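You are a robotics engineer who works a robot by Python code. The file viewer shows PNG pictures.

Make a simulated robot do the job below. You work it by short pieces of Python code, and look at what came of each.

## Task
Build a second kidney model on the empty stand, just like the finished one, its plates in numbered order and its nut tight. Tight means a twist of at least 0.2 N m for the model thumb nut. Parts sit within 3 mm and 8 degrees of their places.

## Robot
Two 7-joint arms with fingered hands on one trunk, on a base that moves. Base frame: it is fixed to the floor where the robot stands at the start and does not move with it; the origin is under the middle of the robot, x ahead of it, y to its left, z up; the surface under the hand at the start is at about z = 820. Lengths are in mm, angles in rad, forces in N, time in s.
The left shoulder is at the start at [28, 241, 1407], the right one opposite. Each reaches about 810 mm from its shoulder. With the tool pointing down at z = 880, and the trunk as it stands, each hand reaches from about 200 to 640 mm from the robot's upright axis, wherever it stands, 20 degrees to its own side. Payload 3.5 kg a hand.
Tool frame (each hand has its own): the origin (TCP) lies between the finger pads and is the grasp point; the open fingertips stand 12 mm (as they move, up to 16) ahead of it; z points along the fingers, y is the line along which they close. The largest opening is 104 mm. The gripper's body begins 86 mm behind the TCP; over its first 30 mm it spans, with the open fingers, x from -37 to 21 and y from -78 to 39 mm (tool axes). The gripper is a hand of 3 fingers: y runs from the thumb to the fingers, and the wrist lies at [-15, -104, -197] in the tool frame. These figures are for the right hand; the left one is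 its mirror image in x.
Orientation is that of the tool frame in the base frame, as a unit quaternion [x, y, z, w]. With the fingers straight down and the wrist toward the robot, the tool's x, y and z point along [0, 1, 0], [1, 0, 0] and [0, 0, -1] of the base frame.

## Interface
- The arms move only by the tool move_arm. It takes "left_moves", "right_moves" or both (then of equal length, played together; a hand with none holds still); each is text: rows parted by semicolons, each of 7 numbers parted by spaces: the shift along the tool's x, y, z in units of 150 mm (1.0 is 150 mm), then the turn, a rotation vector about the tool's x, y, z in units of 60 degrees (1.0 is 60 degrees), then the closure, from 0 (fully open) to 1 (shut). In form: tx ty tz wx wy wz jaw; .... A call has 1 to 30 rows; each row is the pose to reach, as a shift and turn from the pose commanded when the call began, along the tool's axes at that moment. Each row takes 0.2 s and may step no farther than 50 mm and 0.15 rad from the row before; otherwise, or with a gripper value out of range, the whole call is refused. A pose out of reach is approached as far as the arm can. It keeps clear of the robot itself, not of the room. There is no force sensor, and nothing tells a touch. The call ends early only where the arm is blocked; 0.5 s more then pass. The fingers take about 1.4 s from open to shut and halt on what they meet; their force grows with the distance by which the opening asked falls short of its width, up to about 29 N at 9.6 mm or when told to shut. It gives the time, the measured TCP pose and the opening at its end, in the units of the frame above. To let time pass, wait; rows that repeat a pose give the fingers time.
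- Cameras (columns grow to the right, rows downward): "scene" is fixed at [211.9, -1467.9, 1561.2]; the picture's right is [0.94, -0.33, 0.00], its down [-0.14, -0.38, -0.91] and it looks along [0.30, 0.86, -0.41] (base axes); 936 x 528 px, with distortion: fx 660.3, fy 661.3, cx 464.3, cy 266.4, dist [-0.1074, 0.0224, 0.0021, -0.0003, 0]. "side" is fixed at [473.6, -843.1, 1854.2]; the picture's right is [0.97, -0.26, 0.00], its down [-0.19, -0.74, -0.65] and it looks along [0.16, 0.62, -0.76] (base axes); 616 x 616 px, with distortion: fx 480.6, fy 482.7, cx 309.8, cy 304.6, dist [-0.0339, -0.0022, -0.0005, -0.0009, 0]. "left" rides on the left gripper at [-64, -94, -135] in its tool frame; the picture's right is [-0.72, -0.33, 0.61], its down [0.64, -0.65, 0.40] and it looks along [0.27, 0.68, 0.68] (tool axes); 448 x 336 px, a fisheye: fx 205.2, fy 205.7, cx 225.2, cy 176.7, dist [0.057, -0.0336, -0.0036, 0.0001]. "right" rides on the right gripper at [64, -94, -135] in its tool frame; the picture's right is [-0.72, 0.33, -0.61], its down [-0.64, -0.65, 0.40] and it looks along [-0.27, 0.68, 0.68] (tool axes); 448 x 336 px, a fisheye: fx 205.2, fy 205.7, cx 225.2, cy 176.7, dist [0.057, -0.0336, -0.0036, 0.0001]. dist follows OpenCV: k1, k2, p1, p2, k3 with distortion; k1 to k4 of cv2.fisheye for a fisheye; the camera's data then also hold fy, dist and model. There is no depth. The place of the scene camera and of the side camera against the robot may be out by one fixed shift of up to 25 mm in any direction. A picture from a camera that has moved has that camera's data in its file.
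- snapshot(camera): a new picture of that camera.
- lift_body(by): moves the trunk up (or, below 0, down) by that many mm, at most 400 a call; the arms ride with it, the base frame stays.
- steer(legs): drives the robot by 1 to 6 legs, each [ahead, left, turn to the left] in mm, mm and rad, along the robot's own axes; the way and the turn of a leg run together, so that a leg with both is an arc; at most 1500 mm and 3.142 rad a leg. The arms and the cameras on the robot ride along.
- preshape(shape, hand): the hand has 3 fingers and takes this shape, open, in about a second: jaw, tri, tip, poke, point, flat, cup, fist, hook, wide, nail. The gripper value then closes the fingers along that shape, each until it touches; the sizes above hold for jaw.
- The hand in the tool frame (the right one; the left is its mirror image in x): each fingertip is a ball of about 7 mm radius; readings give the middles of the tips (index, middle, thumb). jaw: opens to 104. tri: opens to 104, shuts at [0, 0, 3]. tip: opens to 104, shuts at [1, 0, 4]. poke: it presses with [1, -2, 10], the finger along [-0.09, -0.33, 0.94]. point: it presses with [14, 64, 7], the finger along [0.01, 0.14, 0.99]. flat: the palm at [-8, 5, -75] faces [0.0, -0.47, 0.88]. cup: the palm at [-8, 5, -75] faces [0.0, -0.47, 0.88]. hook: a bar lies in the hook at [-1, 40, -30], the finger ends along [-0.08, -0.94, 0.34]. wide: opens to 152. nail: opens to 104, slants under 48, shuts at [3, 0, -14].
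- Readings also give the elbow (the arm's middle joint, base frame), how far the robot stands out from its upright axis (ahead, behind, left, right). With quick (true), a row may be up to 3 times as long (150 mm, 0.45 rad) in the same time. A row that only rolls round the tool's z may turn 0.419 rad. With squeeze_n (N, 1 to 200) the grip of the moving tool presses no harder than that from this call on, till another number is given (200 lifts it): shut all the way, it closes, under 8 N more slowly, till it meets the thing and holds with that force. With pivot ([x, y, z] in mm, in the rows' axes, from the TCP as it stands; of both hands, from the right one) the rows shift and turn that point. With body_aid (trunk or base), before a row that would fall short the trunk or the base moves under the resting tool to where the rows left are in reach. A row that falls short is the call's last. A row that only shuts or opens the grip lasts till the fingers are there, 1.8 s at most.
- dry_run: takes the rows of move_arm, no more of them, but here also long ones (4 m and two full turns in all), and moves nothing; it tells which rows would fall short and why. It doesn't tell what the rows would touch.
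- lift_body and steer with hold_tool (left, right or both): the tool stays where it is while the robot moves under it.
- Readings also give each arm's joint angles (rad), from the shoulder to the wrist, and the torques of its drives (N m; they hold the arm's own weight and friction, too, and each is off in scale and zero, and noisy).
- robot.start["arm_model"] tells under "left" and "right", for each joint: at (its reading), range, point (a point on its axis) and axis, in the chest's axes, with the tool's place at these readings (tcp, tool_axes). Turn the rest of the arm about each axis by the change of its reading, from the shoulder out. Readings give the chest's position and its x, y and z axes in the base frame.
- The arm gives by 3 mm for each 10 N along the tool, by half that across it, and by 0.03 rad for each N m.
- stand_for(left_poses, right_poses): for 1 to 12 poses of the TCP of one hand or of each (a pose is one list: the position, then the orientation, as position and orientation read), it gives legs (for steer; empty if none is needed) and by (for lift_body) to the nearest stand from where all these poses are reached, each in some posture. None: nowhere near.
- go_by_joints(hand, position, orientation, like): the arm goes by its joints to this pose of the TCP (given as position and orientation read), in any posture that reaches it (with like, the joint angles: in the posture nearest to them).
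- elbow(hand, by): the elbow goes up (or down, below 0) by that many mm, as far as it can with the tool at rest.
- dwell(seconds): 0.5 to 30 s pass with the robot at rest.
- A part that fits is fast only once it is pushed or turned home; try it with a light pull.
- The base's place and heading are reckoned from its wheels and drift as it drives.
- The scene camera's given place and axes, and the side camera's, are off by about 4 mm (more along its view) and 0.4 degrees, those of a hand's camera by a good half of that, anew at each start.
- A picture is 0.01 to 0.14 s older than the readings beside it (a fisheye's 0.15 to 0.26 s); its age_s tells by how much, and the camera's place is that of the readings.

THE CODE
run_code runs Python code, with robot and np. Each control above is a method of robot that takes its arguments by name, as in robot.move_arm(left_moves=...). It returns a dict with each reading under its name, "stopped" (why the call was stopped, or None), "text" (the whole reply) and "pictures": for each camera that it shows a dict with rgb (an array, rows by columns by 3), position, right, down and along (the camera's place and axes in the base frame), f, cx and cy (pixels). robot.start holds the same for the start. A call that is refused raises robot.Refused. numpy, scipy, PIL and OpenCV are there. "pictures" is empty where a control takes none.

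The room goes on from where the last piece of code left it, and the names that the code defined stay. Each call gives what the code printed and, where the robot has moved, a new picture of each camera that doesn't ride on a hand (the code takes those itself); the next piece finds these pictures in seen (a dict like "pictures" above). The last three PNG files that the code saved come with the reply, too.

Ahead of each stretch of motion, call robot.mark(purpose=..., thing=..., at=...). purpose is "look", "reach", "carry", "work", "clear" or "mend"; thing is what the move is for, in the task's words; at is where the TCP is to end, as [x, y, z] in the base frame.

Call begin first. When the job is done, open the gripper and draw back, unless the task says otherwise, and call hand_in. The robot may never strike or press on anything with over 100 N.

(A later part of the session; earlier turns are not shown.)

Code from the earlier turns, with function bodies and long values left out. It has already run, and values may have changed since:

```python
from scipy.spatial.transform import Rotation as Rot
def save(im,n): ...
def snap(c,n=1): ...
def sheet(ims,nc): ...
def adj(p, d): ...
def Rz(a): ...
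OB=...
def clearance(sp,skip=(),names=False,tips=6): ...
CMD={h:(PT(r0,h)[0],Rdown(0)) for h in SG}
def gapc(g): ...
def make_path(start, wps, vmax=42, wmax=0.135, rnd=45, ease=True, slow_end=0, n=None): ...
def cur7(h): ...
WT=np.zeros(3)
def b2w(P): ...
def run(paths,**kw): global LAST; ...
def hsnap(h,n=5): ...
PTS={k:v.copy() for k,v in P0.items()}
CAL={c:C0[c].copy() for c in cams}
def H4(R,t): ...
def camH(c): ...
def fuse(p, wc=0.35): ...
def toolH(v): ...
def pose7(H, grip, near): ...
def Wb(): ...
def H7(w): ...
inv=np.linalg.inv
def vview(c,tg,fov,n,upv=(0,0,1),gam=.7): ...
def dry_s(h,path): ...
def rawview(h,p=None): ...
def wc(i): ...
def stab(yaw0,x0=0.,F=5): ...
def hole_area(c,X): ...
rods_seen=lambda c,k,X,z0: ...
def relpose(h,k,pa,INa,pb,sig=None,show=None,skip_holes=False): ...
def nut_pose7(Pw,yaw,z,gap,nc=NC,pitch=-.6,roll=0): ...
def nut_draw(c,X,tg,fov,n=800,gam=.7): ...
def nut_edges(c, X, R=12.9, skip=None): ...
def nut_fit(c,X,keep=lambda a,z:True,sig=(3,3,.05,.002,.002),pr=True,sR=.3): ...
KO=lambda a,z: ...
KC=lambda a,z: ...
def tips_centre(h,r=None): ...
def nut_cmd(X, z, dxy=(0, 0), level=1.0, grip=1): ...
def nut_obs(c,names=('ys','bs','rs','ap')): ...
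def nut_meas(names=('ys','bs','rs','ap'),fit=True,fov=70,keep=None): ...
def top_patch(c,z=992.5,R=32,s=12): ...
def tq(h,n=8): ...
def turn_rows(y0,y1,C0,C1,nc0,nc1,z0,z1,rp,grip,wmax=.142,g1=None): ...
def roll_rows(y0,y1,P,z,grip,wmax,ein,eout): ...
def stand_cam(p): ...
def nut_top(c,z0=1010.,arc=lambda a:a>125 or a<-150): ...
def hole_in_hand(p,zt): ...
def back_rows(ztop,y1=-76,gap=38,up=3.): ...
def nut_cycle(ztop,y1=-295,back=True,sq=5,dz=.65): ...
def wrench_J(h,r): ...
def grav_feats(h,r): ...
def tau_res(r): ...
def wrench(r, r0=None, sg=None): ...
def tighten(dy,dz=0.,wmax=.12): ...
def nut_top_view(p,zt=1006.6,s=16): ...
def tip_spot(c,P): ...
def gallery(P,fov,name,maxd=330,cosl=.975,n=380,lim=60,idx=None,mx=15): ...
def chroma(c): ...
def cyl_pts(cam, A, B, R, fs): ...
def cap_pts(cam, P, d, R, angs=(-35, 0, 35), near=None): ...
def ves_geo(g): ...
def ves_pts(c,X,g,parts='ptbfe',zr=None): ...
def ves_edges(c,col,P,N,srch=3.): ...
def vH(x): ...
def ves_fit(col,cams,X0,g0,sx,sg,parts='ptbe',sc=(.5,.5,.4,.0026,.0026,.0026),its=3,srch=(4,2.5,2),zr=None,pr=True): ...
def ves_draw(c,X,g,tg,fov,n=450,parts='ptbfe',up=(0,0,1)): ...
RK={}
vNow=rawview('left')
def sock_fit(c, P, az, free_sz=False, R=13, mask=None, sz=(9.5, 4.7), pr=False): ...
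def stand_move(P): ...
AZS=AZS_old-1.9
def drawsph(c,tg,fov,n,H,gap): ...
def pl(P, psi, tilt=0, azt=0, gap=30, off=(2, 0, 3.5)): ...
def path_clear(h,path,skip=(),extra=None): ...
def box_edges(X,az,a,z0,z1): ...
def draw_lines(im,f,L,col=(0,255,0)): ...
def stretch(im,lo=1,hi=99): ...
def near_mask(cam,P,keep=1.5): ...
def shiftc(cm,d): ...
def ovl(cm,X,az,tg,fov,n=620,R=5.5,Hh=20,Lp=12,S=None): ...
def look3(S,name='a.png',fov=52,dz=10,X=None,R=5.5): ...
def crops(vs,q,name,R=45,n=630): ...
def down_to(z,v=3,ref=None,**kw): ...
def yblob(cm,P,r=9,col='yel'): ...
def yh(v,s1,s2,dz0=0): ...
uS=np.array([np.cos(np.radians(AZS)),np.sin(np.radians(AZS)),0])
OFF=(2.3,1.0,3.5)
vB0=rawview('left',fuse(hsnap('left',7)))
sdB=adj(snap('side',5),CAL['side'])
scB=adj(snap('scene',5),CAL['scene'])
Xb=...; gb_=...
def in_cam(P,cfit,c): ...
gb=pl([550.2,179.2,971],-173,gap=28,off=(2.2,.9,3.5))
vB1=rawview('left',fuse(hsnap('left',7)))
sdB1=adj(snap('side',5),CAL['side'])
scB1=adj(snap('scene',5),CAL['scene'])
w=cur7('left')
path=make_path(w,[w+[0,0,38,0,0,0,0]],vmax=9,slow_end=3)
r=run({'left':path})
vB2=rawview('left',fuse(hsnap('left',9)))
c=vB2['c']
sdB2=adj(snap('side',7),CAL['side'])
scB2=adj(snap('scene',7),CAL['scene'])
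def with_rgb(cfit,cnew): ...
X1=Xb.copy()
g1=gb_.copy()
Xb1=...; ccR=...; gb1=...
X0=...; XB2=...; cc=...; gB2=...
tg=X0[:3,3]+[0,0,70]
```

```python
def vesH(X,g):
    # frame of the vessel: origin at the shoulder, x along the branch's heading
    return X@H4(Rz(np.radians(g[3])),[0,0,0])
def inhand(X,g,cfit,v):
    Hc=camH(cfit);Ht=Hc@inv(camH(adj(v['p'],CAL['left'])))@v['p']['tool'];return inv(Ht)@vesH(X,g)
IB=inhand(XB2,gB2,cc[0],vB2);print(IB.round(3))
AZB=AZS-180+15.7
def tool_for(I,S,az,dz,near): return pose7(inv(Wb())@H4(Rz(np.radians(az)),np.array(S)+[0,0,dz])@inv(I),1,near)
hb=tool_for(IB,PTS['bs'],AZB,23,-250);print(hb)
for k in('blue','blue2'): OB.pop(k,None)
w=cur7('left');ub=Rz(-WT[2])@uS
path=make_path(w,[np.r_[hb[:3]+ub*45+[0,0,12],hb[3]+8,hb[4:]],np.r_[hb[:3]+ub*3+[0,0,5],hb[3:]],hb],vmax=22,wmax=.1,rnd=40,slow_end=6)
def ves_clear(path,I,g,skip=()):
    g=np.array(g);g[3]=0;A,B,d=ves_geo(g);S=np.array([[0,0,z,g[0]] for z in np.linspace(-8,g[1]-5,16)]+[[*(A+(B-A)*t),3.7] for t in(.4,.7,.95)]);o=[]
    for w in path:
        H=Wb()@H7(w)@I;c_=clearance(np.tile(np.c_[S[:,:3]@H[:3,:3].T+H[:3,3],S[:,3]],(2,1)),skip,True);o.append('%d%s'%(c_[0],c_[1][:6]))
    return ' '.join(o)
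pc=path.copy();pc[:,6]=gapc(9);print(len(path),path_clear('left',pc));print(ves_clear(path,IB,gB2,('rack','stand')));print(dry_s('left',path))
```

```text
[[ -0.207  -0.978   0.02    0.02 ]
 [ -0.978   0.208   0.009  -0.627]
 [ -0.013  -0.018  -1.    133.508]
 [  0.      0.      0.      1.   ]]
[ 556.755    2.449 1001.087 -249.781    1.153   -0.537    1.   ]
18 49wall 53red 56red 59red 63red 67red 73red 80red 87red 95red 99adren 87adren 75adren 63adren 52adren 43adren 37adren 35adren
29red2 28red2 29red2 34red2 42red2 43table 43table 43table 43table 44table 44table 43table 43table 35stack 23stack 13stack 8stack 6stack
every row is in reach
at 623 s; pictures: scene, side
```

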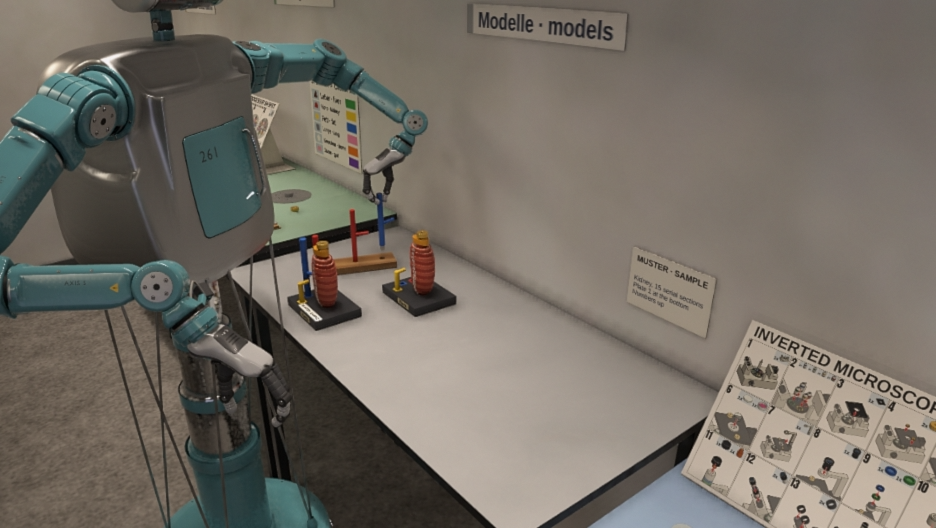

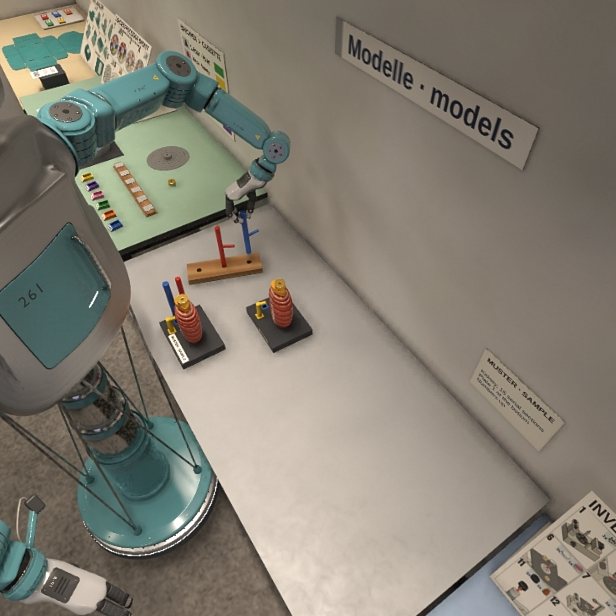

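```python
r=run({'left':path});rB3=r;print(tips_centre('left'),wrench(r))
def look_v(n=9):
    return rawview('left',fuse(hsnap('left',n))),adj(snap('side',7),CAL['side']),adj(snap('scene',7),CAL['scene'])
vB3,sdB3,scB3=look_v()
def pred(v,I,az0=0):
    H=toolH(v)@I;az=np.degrees(np.arctan2(H[1,0],H[0,0]));return H@H4(Rz(np.radians(-az)),[0,0,0]),az
Xp,azp=pred(vB3,IB);g=gB2.copy();g[3]=azp;tg=PTS['bs']+[0,0,85]
save(sheet([ves_draw(cm,Xp,g,tg,200,620) for cm in(vB3['c'],sdB3,scB3)]+[stretch(vview(cm,PTS['bs']+[0,0,12],70,620)) for cm in(vB3['c'],sdB3,scB3)],3),'a.png')
print(Xp.round(3),azp)
```

```text
t626.4 left pos [556.5   2.2 999.9] err [-0.3 -0.2 -1.2] rot err [ 0.28 -0.15 -0.07] gap 6.5 swivel 105 q [1.35, 0.95, -1.9, 1.69, -1.67, 1.72, 0.15] tips [[-5.9, 9.1, 4.5], [10.6, 9.6, 4.4], [-0.3, -13.5, 2.6]]
(array([ 2.7, -0.8]), np.float64(13.1)) [ 0.3  -0.13 -0.3   0.01  0.    0.03]
[[  1.     -0.     -0.002 562.459]
 [ -0.      1.     -0.003  -6.776]
 [  0.002   0.003   1.    867.118]
 [  0.      0.      0.      1.   ]] -58.36799675262545
at 626 s; pictures: scene, side, a.png
```

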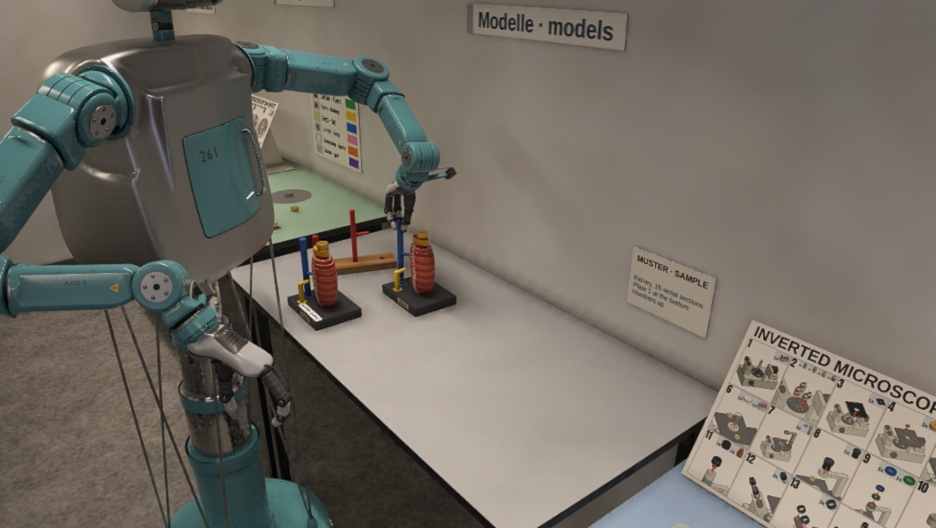

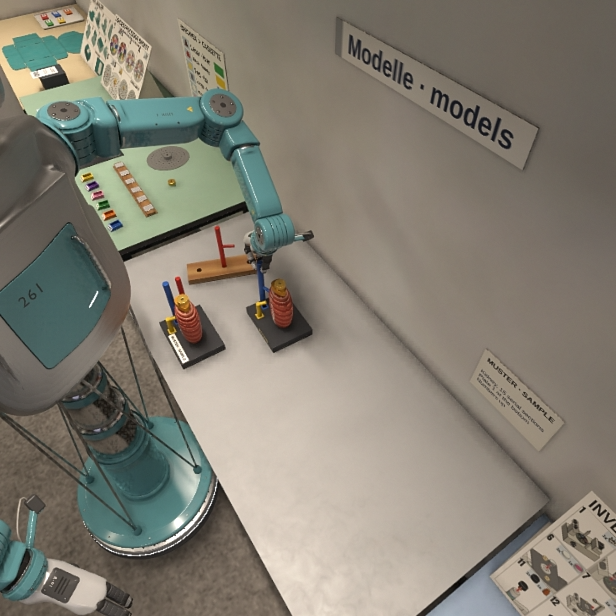

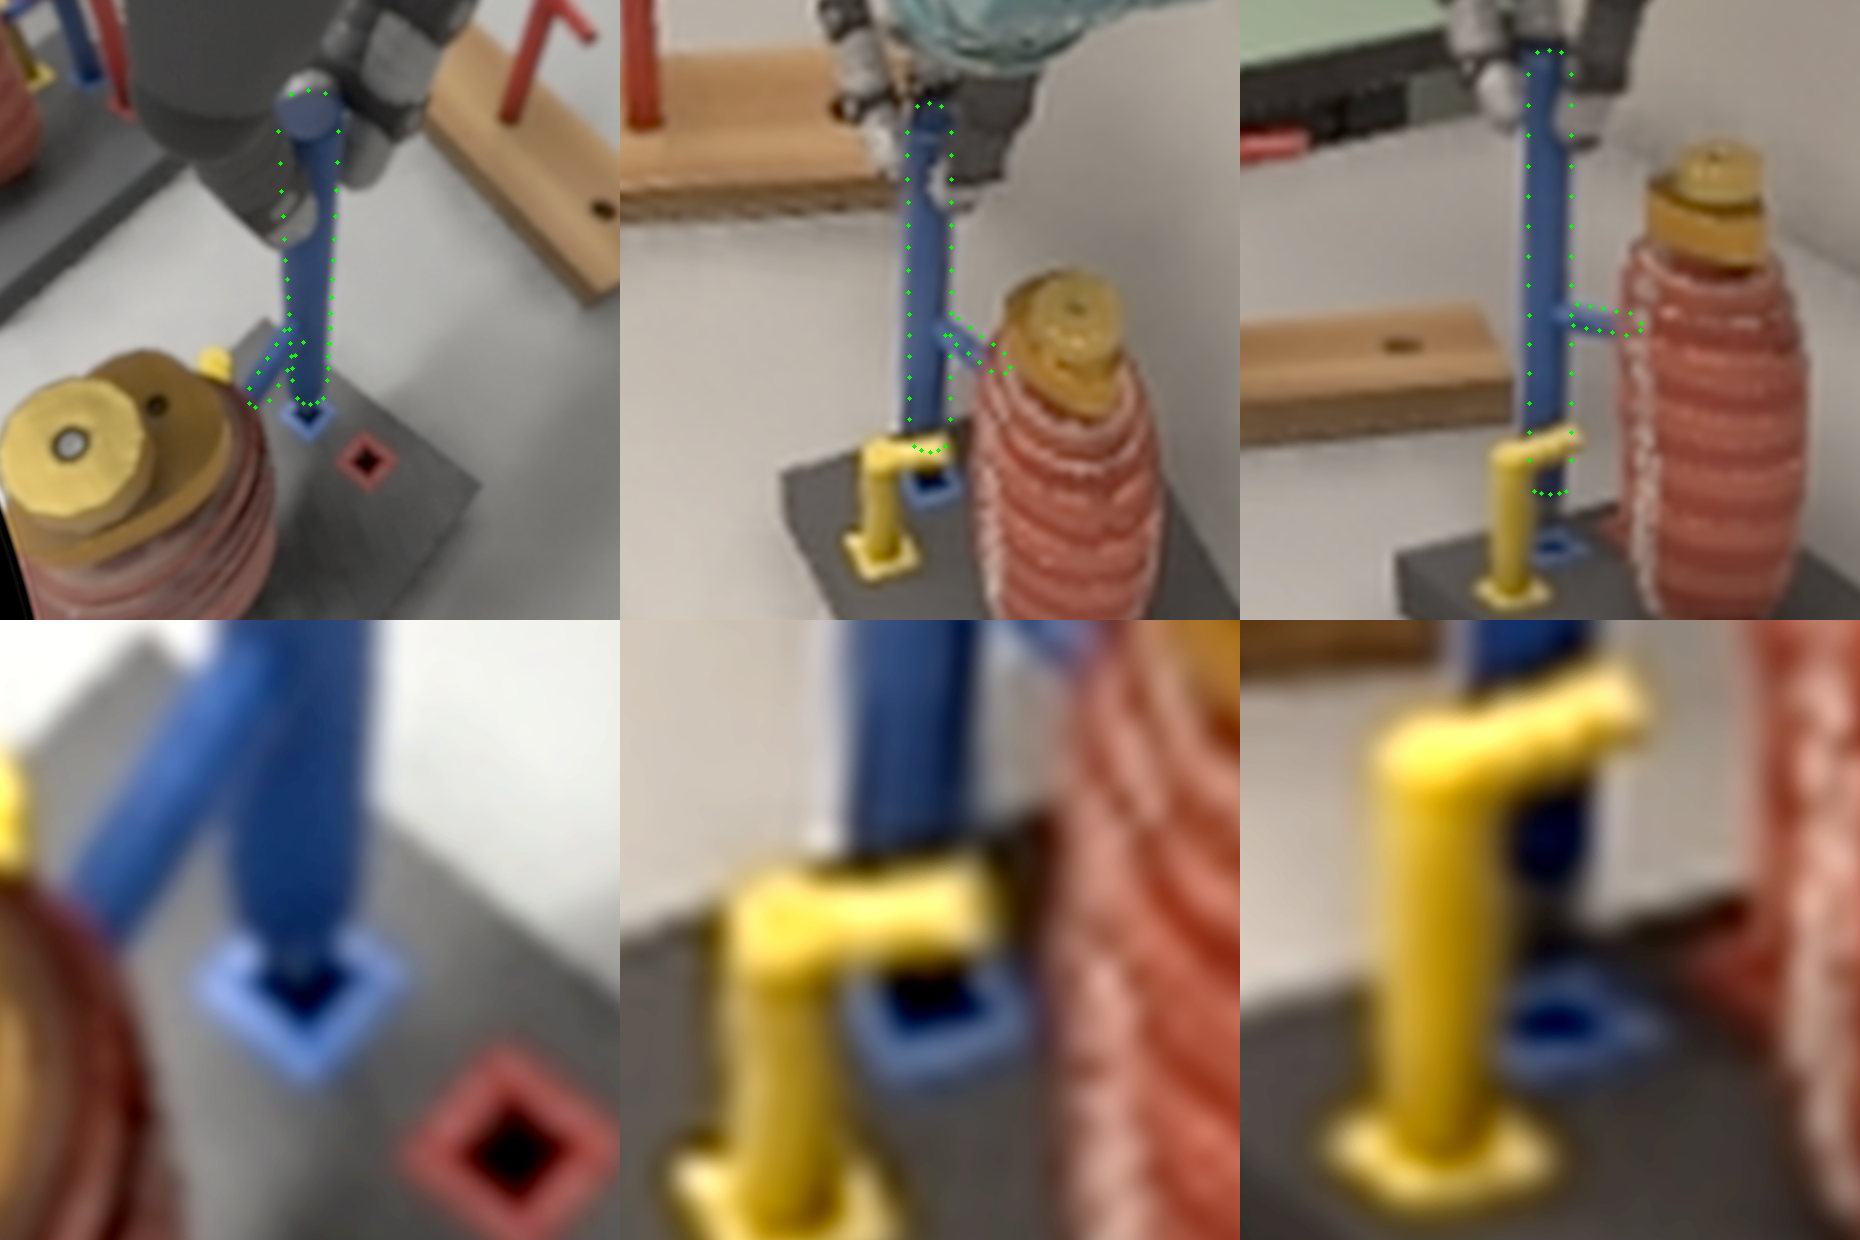

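```python
c=vB3['c']
xr=sock_fit(c,PTS['rs'],106,False,sz=(9.65,4.7),pr=True);xb=sock_fit(c,PTS['bs'],106,False,mask=near_mask(c,PTS['bs'],-4),sz=(9.65,4.7),pr=True)
print('red',(xr[:2]-PTS['rs'][:2]).round(2),'blue',(xb[:2]-PTS['bs'][:2]).round(2))
dh=(xb[:2]-PTS['bs'][:2]);chB=shiftc(c,dh)
for nm,cm in(('side',sdB),('scene',scB)):
    x=sock_fit(cm,PTS['bs'],106,False,mask=lambda G:(G[...,0]-PTS['bs'][0]>-8)&(G[...,1]-PTS['bs'][1]>-12),sz=(9.5,5),pr=True);print(nm,(x[:2]-PTS['bs'][:2]).round(2))
X0=Xp.copy();X0[:2,3]-=dh
for parts,cm_ in(('ptb',[chB,sdB3,scB3]),('ptb',[chB]),('p',[sdB3,scB3])):
    XB3,gB3,cc=ves_fit('blue',cm_,X0,g,[3,3,.7,.02,.02],[.2,.01,.01,5,.01,.01,.1],parts=parts,sc=(.1,.1,.1,.0002,.0002,.0002))
    print('   peg end off the hole',((XB3@[0,0,-12,1])[:3]-PTS['bs']).round(2))
    if len(cm_)==3: keep=(XB3,gB3,cc)
XB3,gB3,cc=keep
save(sheet([ovl(cm,XB3,106,PTS['bs']+[0,0,16],56,R=6.9,Hh=40,S=PTS['bs']) for cm in cc]+[ves_draw(cm,XB3,gB3,tg,200,620) for cm in cc],3),'a.png')
```

```text
[593.76   0.32 105.56   0.89   9.65   4.7 ] rms 3.4
[561.98  -8.71 108.76   0.97   9.65   4.7 ] rms 11.9
red [ 0.56 -1.5 ] blue [-0.34 -1.77]
[562.4   -7.15 107.18   0.36   9.5    5.  ] rms 33.4
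side [ 0.08 -0.21]
[562.62  -6.34 109.48   0.51   9.5    5.  ] rms 11.1
scene [0.29 0.6 ]
blue foot [559.59  -5.38 866.28] lean [0.76 0.26] R,H,hb,az,sl,L,rb [  6.71 149.35  62.45 -59.44   8.95  38.16   3.49] 
   sd [0.32 0.34 0.36] [0.21 0.17] [0.08 0.01 0.01 0.41 0.01 0.01 0.08] n [28, 32, 32] mad 0.20
   peg end off the hole [-2.9   1.5   9.68]
blue foot [560.73  -6.14 867.14] lean [0.41 0.49] R,H,hb,az,sl,L,rb [  6.8  149.35  62.45 -59.51   8.95  38.16   3.48] 
   sd [1.18 0.87 0.69] [0.61 0.83] [0.1  0.01 0.01 1.03 0.01 0.01 0.08] n [28] mad 0.15
   peg end off the hole [-1.68  0.69 10.53]
blue foot [559.81  -4.49 867.12] lean [ 0.49 -0.33] R,H,hb,az,sl,L,rb [  6.56 149.35  62.45 -58.37   8.95  38.16   3.51] 
   sd [0.54 2.43 0.7 ] [1.03 0.27] [0.11 0.01 0.01 5.   0.01 0.01 0.1 ] n [26, 24] mad 0.15
   peg end off the hole [-2.62  2.52 10.51]
at 626 s; pictures: a.png
```

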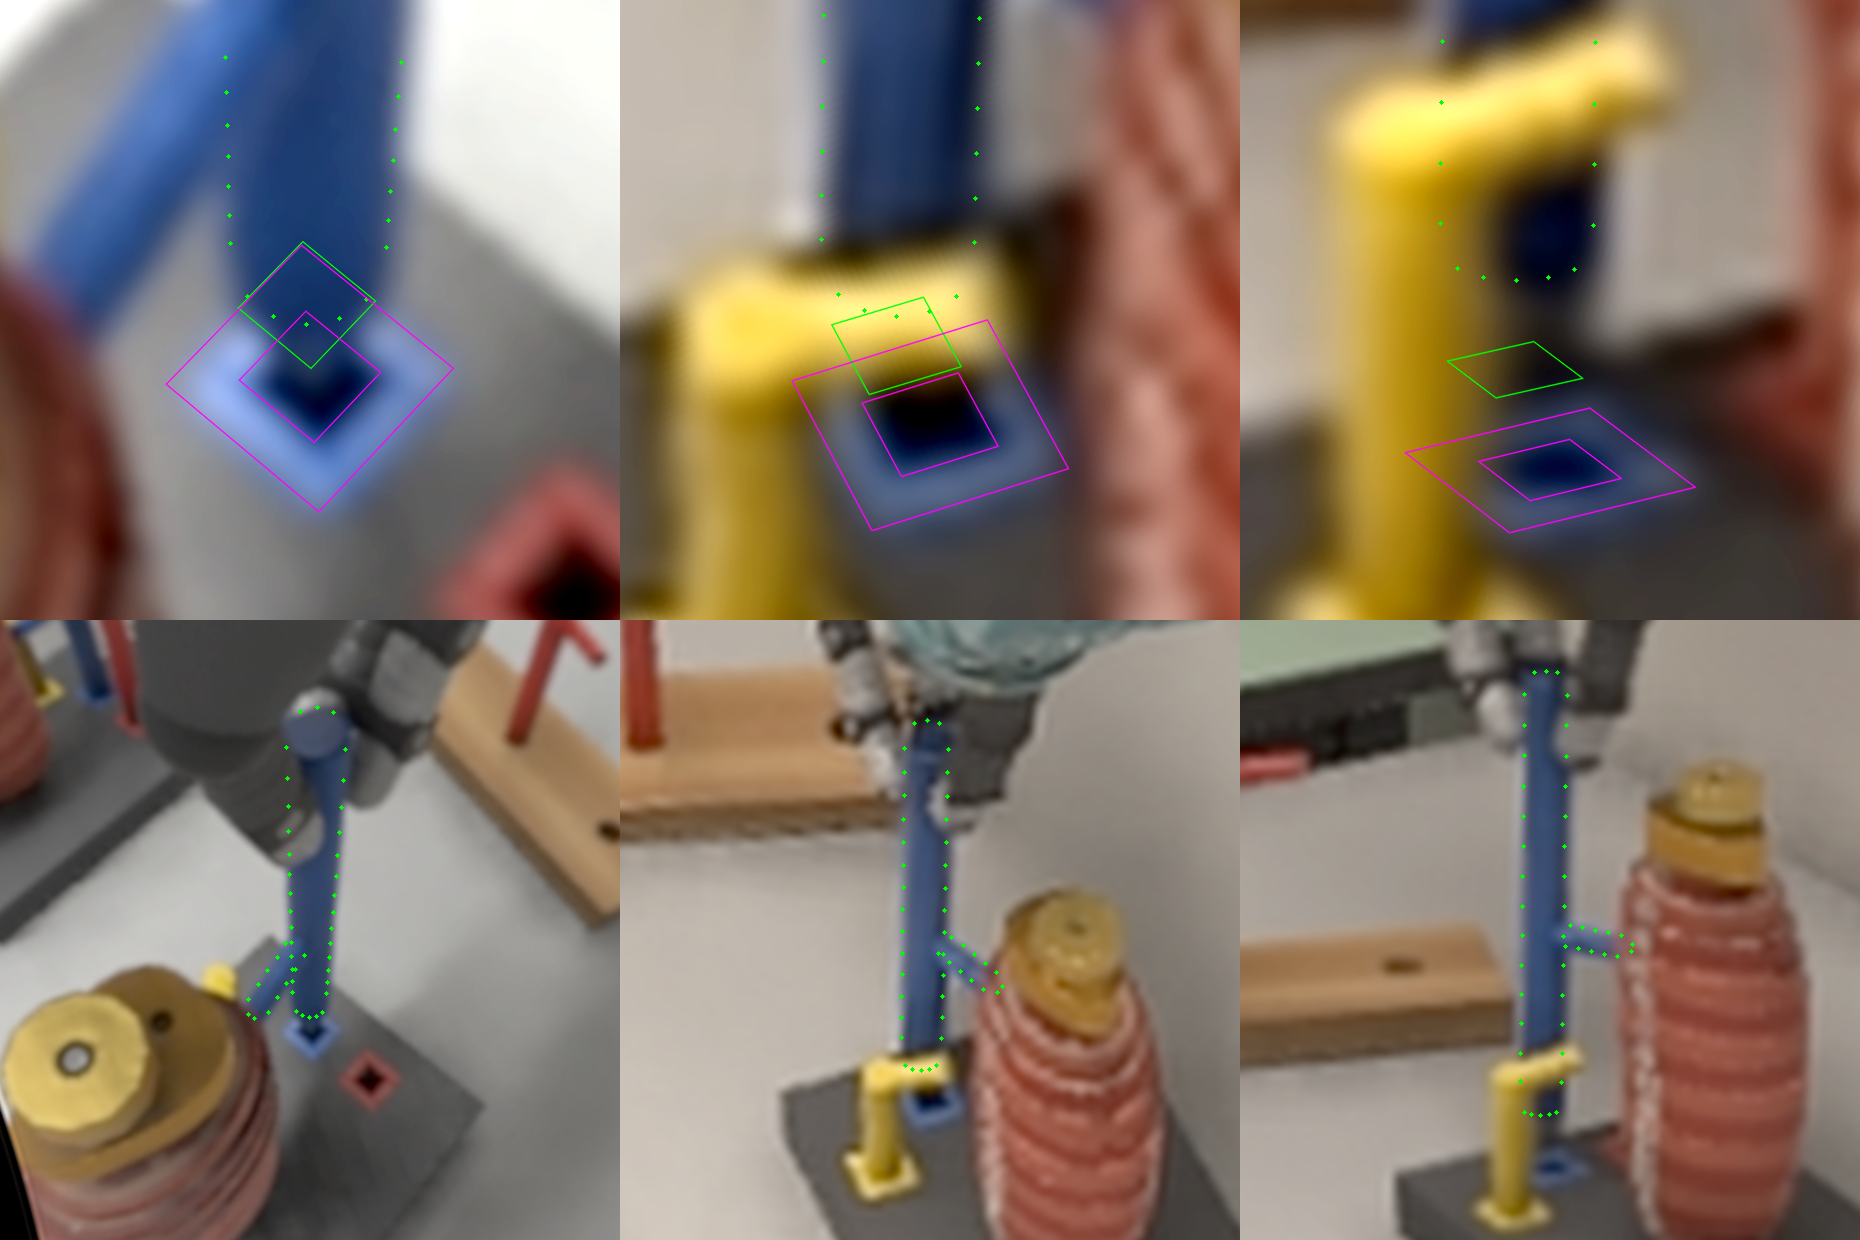

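```python
w=cur7('left');t_=w+[2.0,-1.35,-7,.7,0,0,0]
r=run({'left':make_path(w,[np.r_[t_[:2],w[2]-4,t_[3:]],t_],vmax=2.5,rnd=2,ease=False,n=4)});rB4=r;print(tips_centre('left'),wrench(r))
vB4,sdB4,scB4=look_v();c=vB4['c']
xr=sock_fit(c,PTS['rs'],106,False,sz=(9.65,4.7),pr=True);xb=sock_fit(c,PTS['bs'],106,False,R=11.5,mask=near_mask(c,PTS['bs'],-6.5),sz=(9.65,4.7),pr=True)
print('red',(xr[:2]-PTS['rs'][:2]).round(2),'blue',(xb[:2]-PTS['bs'][:2]).round(2))
dh=((xr[:2]-PTS['rs'][:2])+(xb[:2]-PTS['bs'][:2]))/2;chB=shiftc(c,dh)
X0=XB3.copy();X0[:3,3]+=[2,-1.35,-6.5]
for parts,cm_ in(('ptb',[chB,sdB4,scB4]),('ptb',[chB])):
    X_,g_,cc=ves_fit('blue',cm_,X0,gB3,[3,3,.7,.02,.02],[.2,.01,.01,5,.01,.01,.1],parts=parts,sc=(.1,.1,.1,.0002,.0002,.0002))
    print('   peg end off the hole',((X_@[0,0,-12,1])[:3]-PTS['bs']).round(2))
    if len(cm_)==3: keep=(X_,g_,cc)
XB4,gB4,cc=keep;Xid=H4(np.eye(3),PTS['bs']+[0,0,15.5])
save(sheet([ovl(cm,Xid,106,PTS['bs']+[0,0,14],50,R=6.9,Hh=40,S=PTS['bs']) for cm in cc]+[stretch(vview(cm,PTS['bs']+[0,0,14],50,620)) for cm in cc],3),'a.png')
```

```text
t627.6 left pos [558.3   0.7 994.2] err [-0.5 -0.4  0.1] rot err [ 0.06 -0.19 -0.29] gap 6.5 swivel 107 q [1.38, 0.93, -1.94, 1.66, -1.66, 1.69, 0.15] tips [[-5.9, 9.1, 4.5], [10.6, 9.6, 4.4], [0.4, -13.2, 3.8]]
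(array([ 2.6, -0.5]), np.float64(12.9)) [-0.39  0.47  2.01 -0.01  0.    0.07]
[593.22   1.   105.75   0.89   9.65   4.72] rms 2.7
[560.34  -7.3   87.85   6.35   9.65   4.69] rms 9.4
red [ 0.02 -0.82] blue [-1.99 -0.36]
blue foot [562.07  -8.19 859.21] lean [0.72 0.4 ] R,H,hb,az,sl,L,rb [  6.7  149.35  62.45 -59.19   8.95  38.16   3.47] 
   sd [0.35 0.35 0.38] [0.21 0.19] [0.08 0.01 0.01 0.53 0.01 0.01 0.08] n [26, 27, 29] mad 0.24
   peg end off the hole [-0.41 -1.34  2.61]
blue foot [561.94  -8.18 859.75] lean [1.13 0.14] R,H,hb,az,sl,L,rb [  6.79 149.35  62.45 -59.3    8.95  38.16   3.45] 
   sd [1.26 0.91 0.69] [0.61 0.83] [0.1  0.01 0.01 1.34 0.01 0.01 0.09] n [25] mad 0.17
   peg end off the hole [-0.62 -1.27  3.14]
at 628 s; pictures: scene, side, a.png
```

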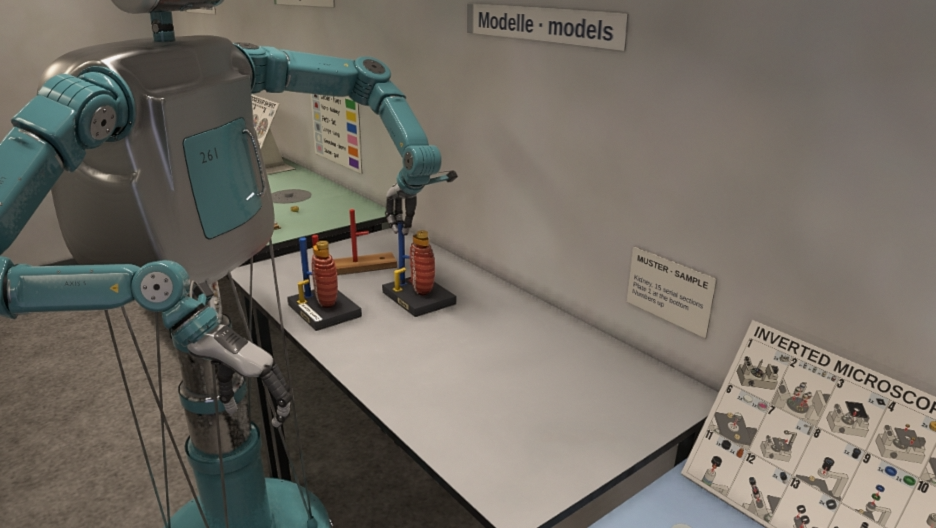

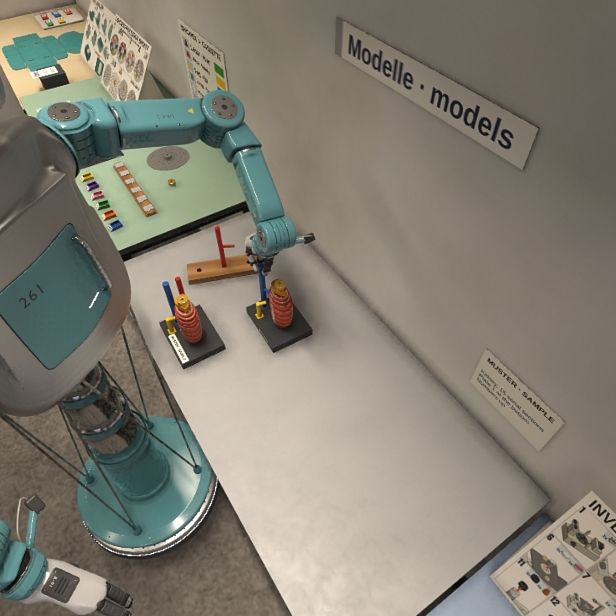

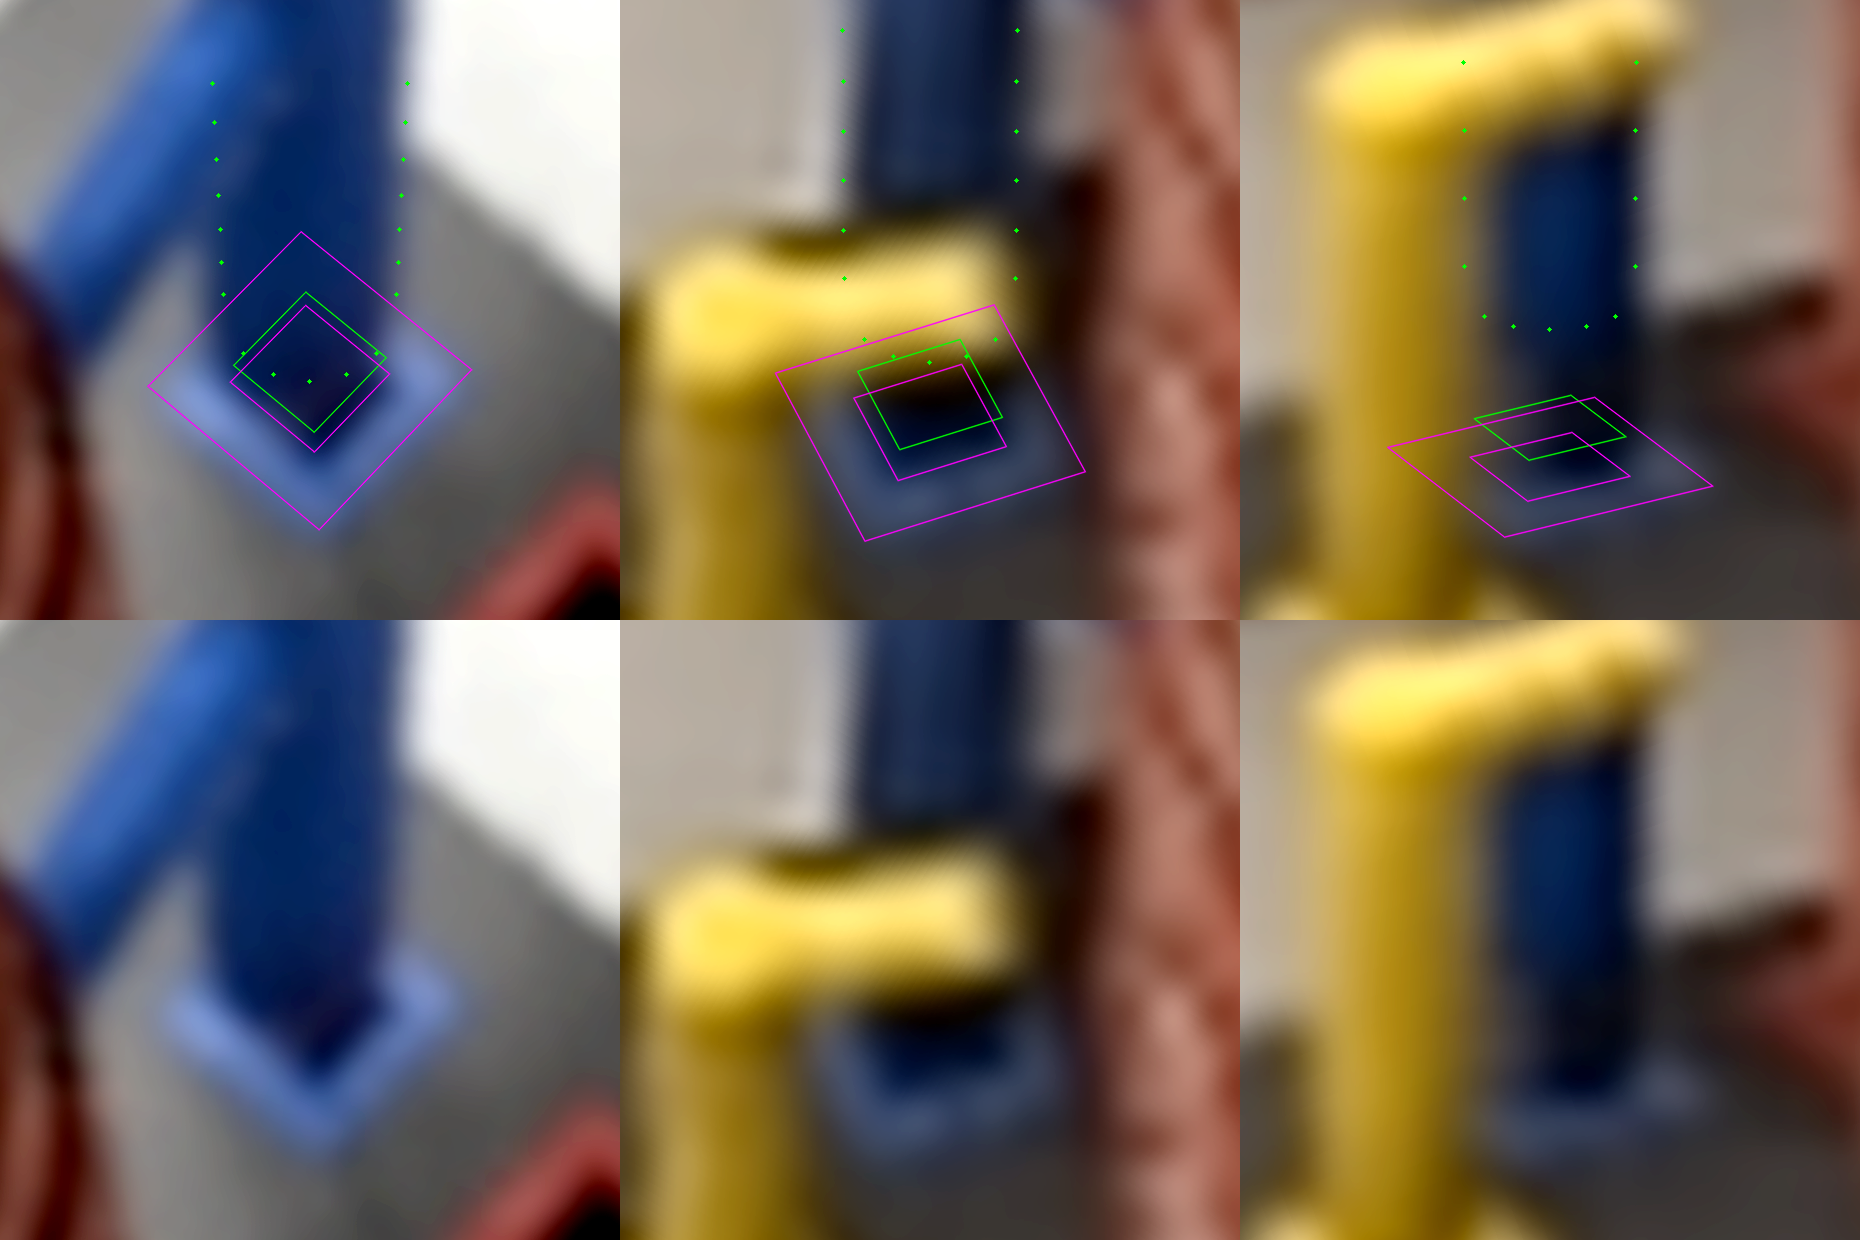

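```python
w=cur7('left');t_=w+[.2,1.15,-7.5,0,0,0,0]
path=np.array([np.r_[t_[:2],w[2]-z,t_[3:]] for z in(.4,1.2,2.6,4.2,5.8,7.5)])
r=run({'left':path});rB5=r;print(tips_centre('left'),wrench(r),wrench(r,rB4),wrench(r,rB3))
vB5,sdB5,scB5=look_v(7);c=vB5['c']
def ves_now(col,v,s1,s2,X0,g,S,ref='rs',dref=(-.9,-.27),fixed=True,name='a.png'):
    c=v['c'];xr=sock_fit(c,PTS[ref],106,False,sz=(9.65,4.7));dh=xr[:2]-PTS[ref][:2]+dref;ch_=shiftc(c,dh)
    X_,g_,cc=ves_fit(col,[ch_]+([s1,s2] if fixed else []),X0,g,[3,3,3,.02,.02],[.2,.01,.01,5,.01,.01,.1],parts='ptb',sc=(.1,.1,.1,.0002,.0002,.0002))
    print('   shoulder off its seat',(X_[:3,3]-S).round(2),'peg end',((X_@[0,0,-12,1])[:3]-S).round(2),'tool',toolH(v)[:3,3].round(1))
    save(sheet([stretch(vview(cm,S+[0,0,14],50,620)) for cm in(ch_,s1,s2)]+[ves_draw(cm,X_,g_,S+[0,0,80],200,620) for cm in(ch_,s1,s2)],3),name);return X_,g_
X0=XB4.copy();X0[:3,3]+=[.2,1.15,-7];XB5,gB5=ves_now('blue',vB5,sdB5,scB5,X0,gB4,PTS['bs'])
```

```text
t629.2 left pos [559.4   1.2 986.6] err [ 0.4 -1.   0. ] rot err [ 0.17 -0.17 -0.3 ] gap 5.2 swivel 108 q [1.36, 0.92, -1.94, 1.64, -1.66, 1.68, 0.14] tips [[-6.1, 6.4, 3.2], [10.4, 8.4, 3.2], [-0.9, -9.7, 2.2]]
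(array([3. , 0.4]), np.float64(10.9)) [ 0.16 -0.45 -0.03  0.01 -0.01  0.04] [ 0.56 -0.9  -2.05  0.02 -0.01 -0.03] [-0.13 -0.32  0.28  0.   -0.01  0.01]
blue foot [562.6   -6.52 851.59] lean [0.51 0.09] R,H,hb,az,sl,L,rb [  6.76 149.35  62.45 -55.42   8.95  38.16   3.47] 
   sd [0.35 0.36 0.47] [0.22 0.19] [0.08 0.01 0.01 0.47 0.01 0.01 0.08] n [25, 27, 31] mad 0.31
   shoulder off its seat [0.27 0.41 6.98] peg end [ 0.17  0.4  -5.02] tool [567.7  -7.4 986.3]
at 629 s; pictures: scene, side, a.png
```

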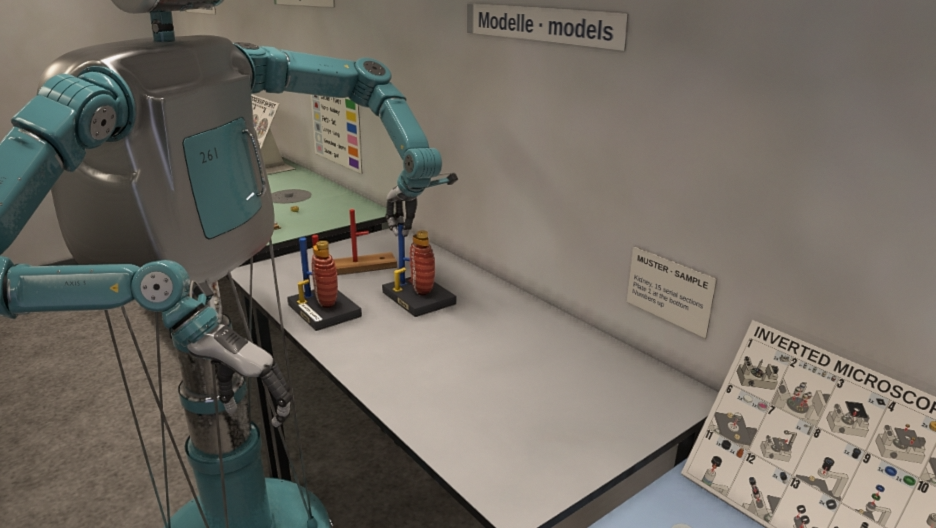

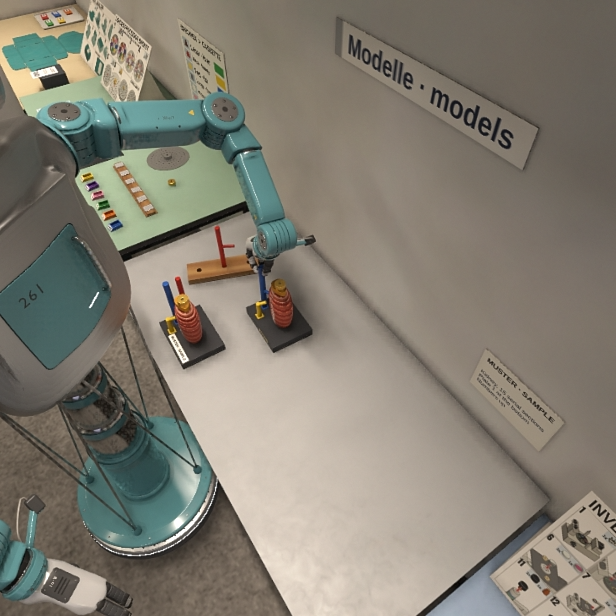

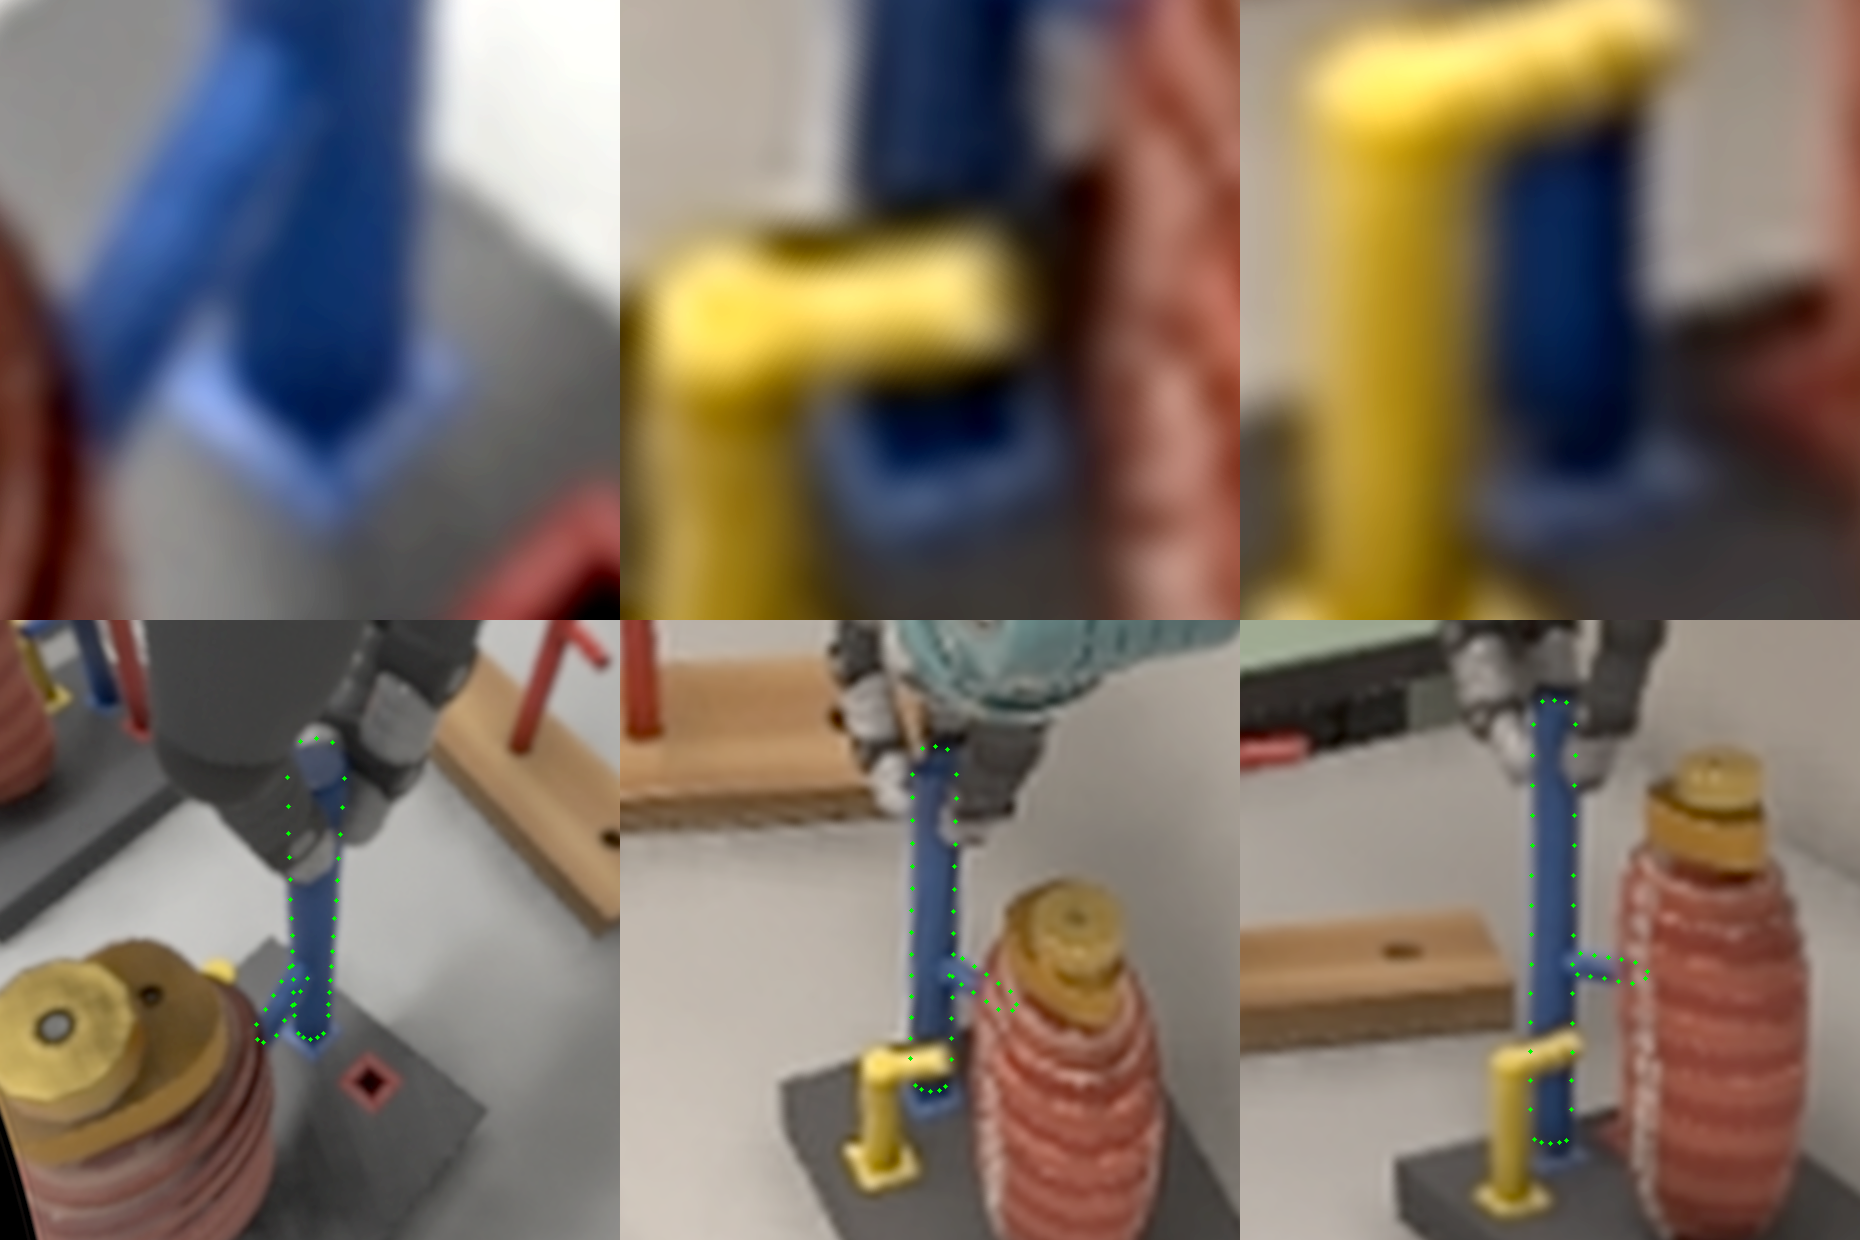

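```python
robot.mark(purpose='work',thing='blue vessel',at=[*cur7('left')[:2],974.])
r=down_to(974,v=2.2,ref=rB3);rB6=r
vB6,sdB6,scB6=look_v(7);X0=XB5.copy();X0[2,3]-=7;XB6,gB6=ves_now('blue',vB6,sdB6,scB6,X0,gB5,PTS['bs'])
```

```text
t630.8 left pos [558.8   2.3 976.3] err [-0.2  0.1  2.3] rot err [ 0.28 -0.15 -0.18] gap 4.0 swivel 108 q [1.34, 0.91, -1.94, 1.62, -1.67, 1.66, 0.14] tips [[-5.9, 4.3, 3.0], [11.3, 8.9, 4.0], [-1.0, -9.0, 2.5]]
z 974 F [ 1.47 -1.17 -7.41 -0.01  0.01  0.02] [ 1.18 -1.04 -7.09 -0.02  0.01 -0.02] (array([4.3, 0.5]), np.float64(10.9))
blue foot [562.92  -6.21 843.82] lean [-0.14 -0.01] R,H,hb,az,sl,L,rb [  6.69 149.35  62.45 -58.38   8.95  38.16   3.49] 
   sd [0.37 0.37 0.44] [0.24 0.2 ] [0.08 0.01 0.01 0.55 0.01 0.01 0.08] n [24, 25, 32] mad 0.32
   shoulder off its seat [ 0.6   0.72 -0.79] peg end [  0.63   0.73 -12.79] tool [567.   -7.2 975.5]
at 631 s; pictures: scene, side, a.png
```

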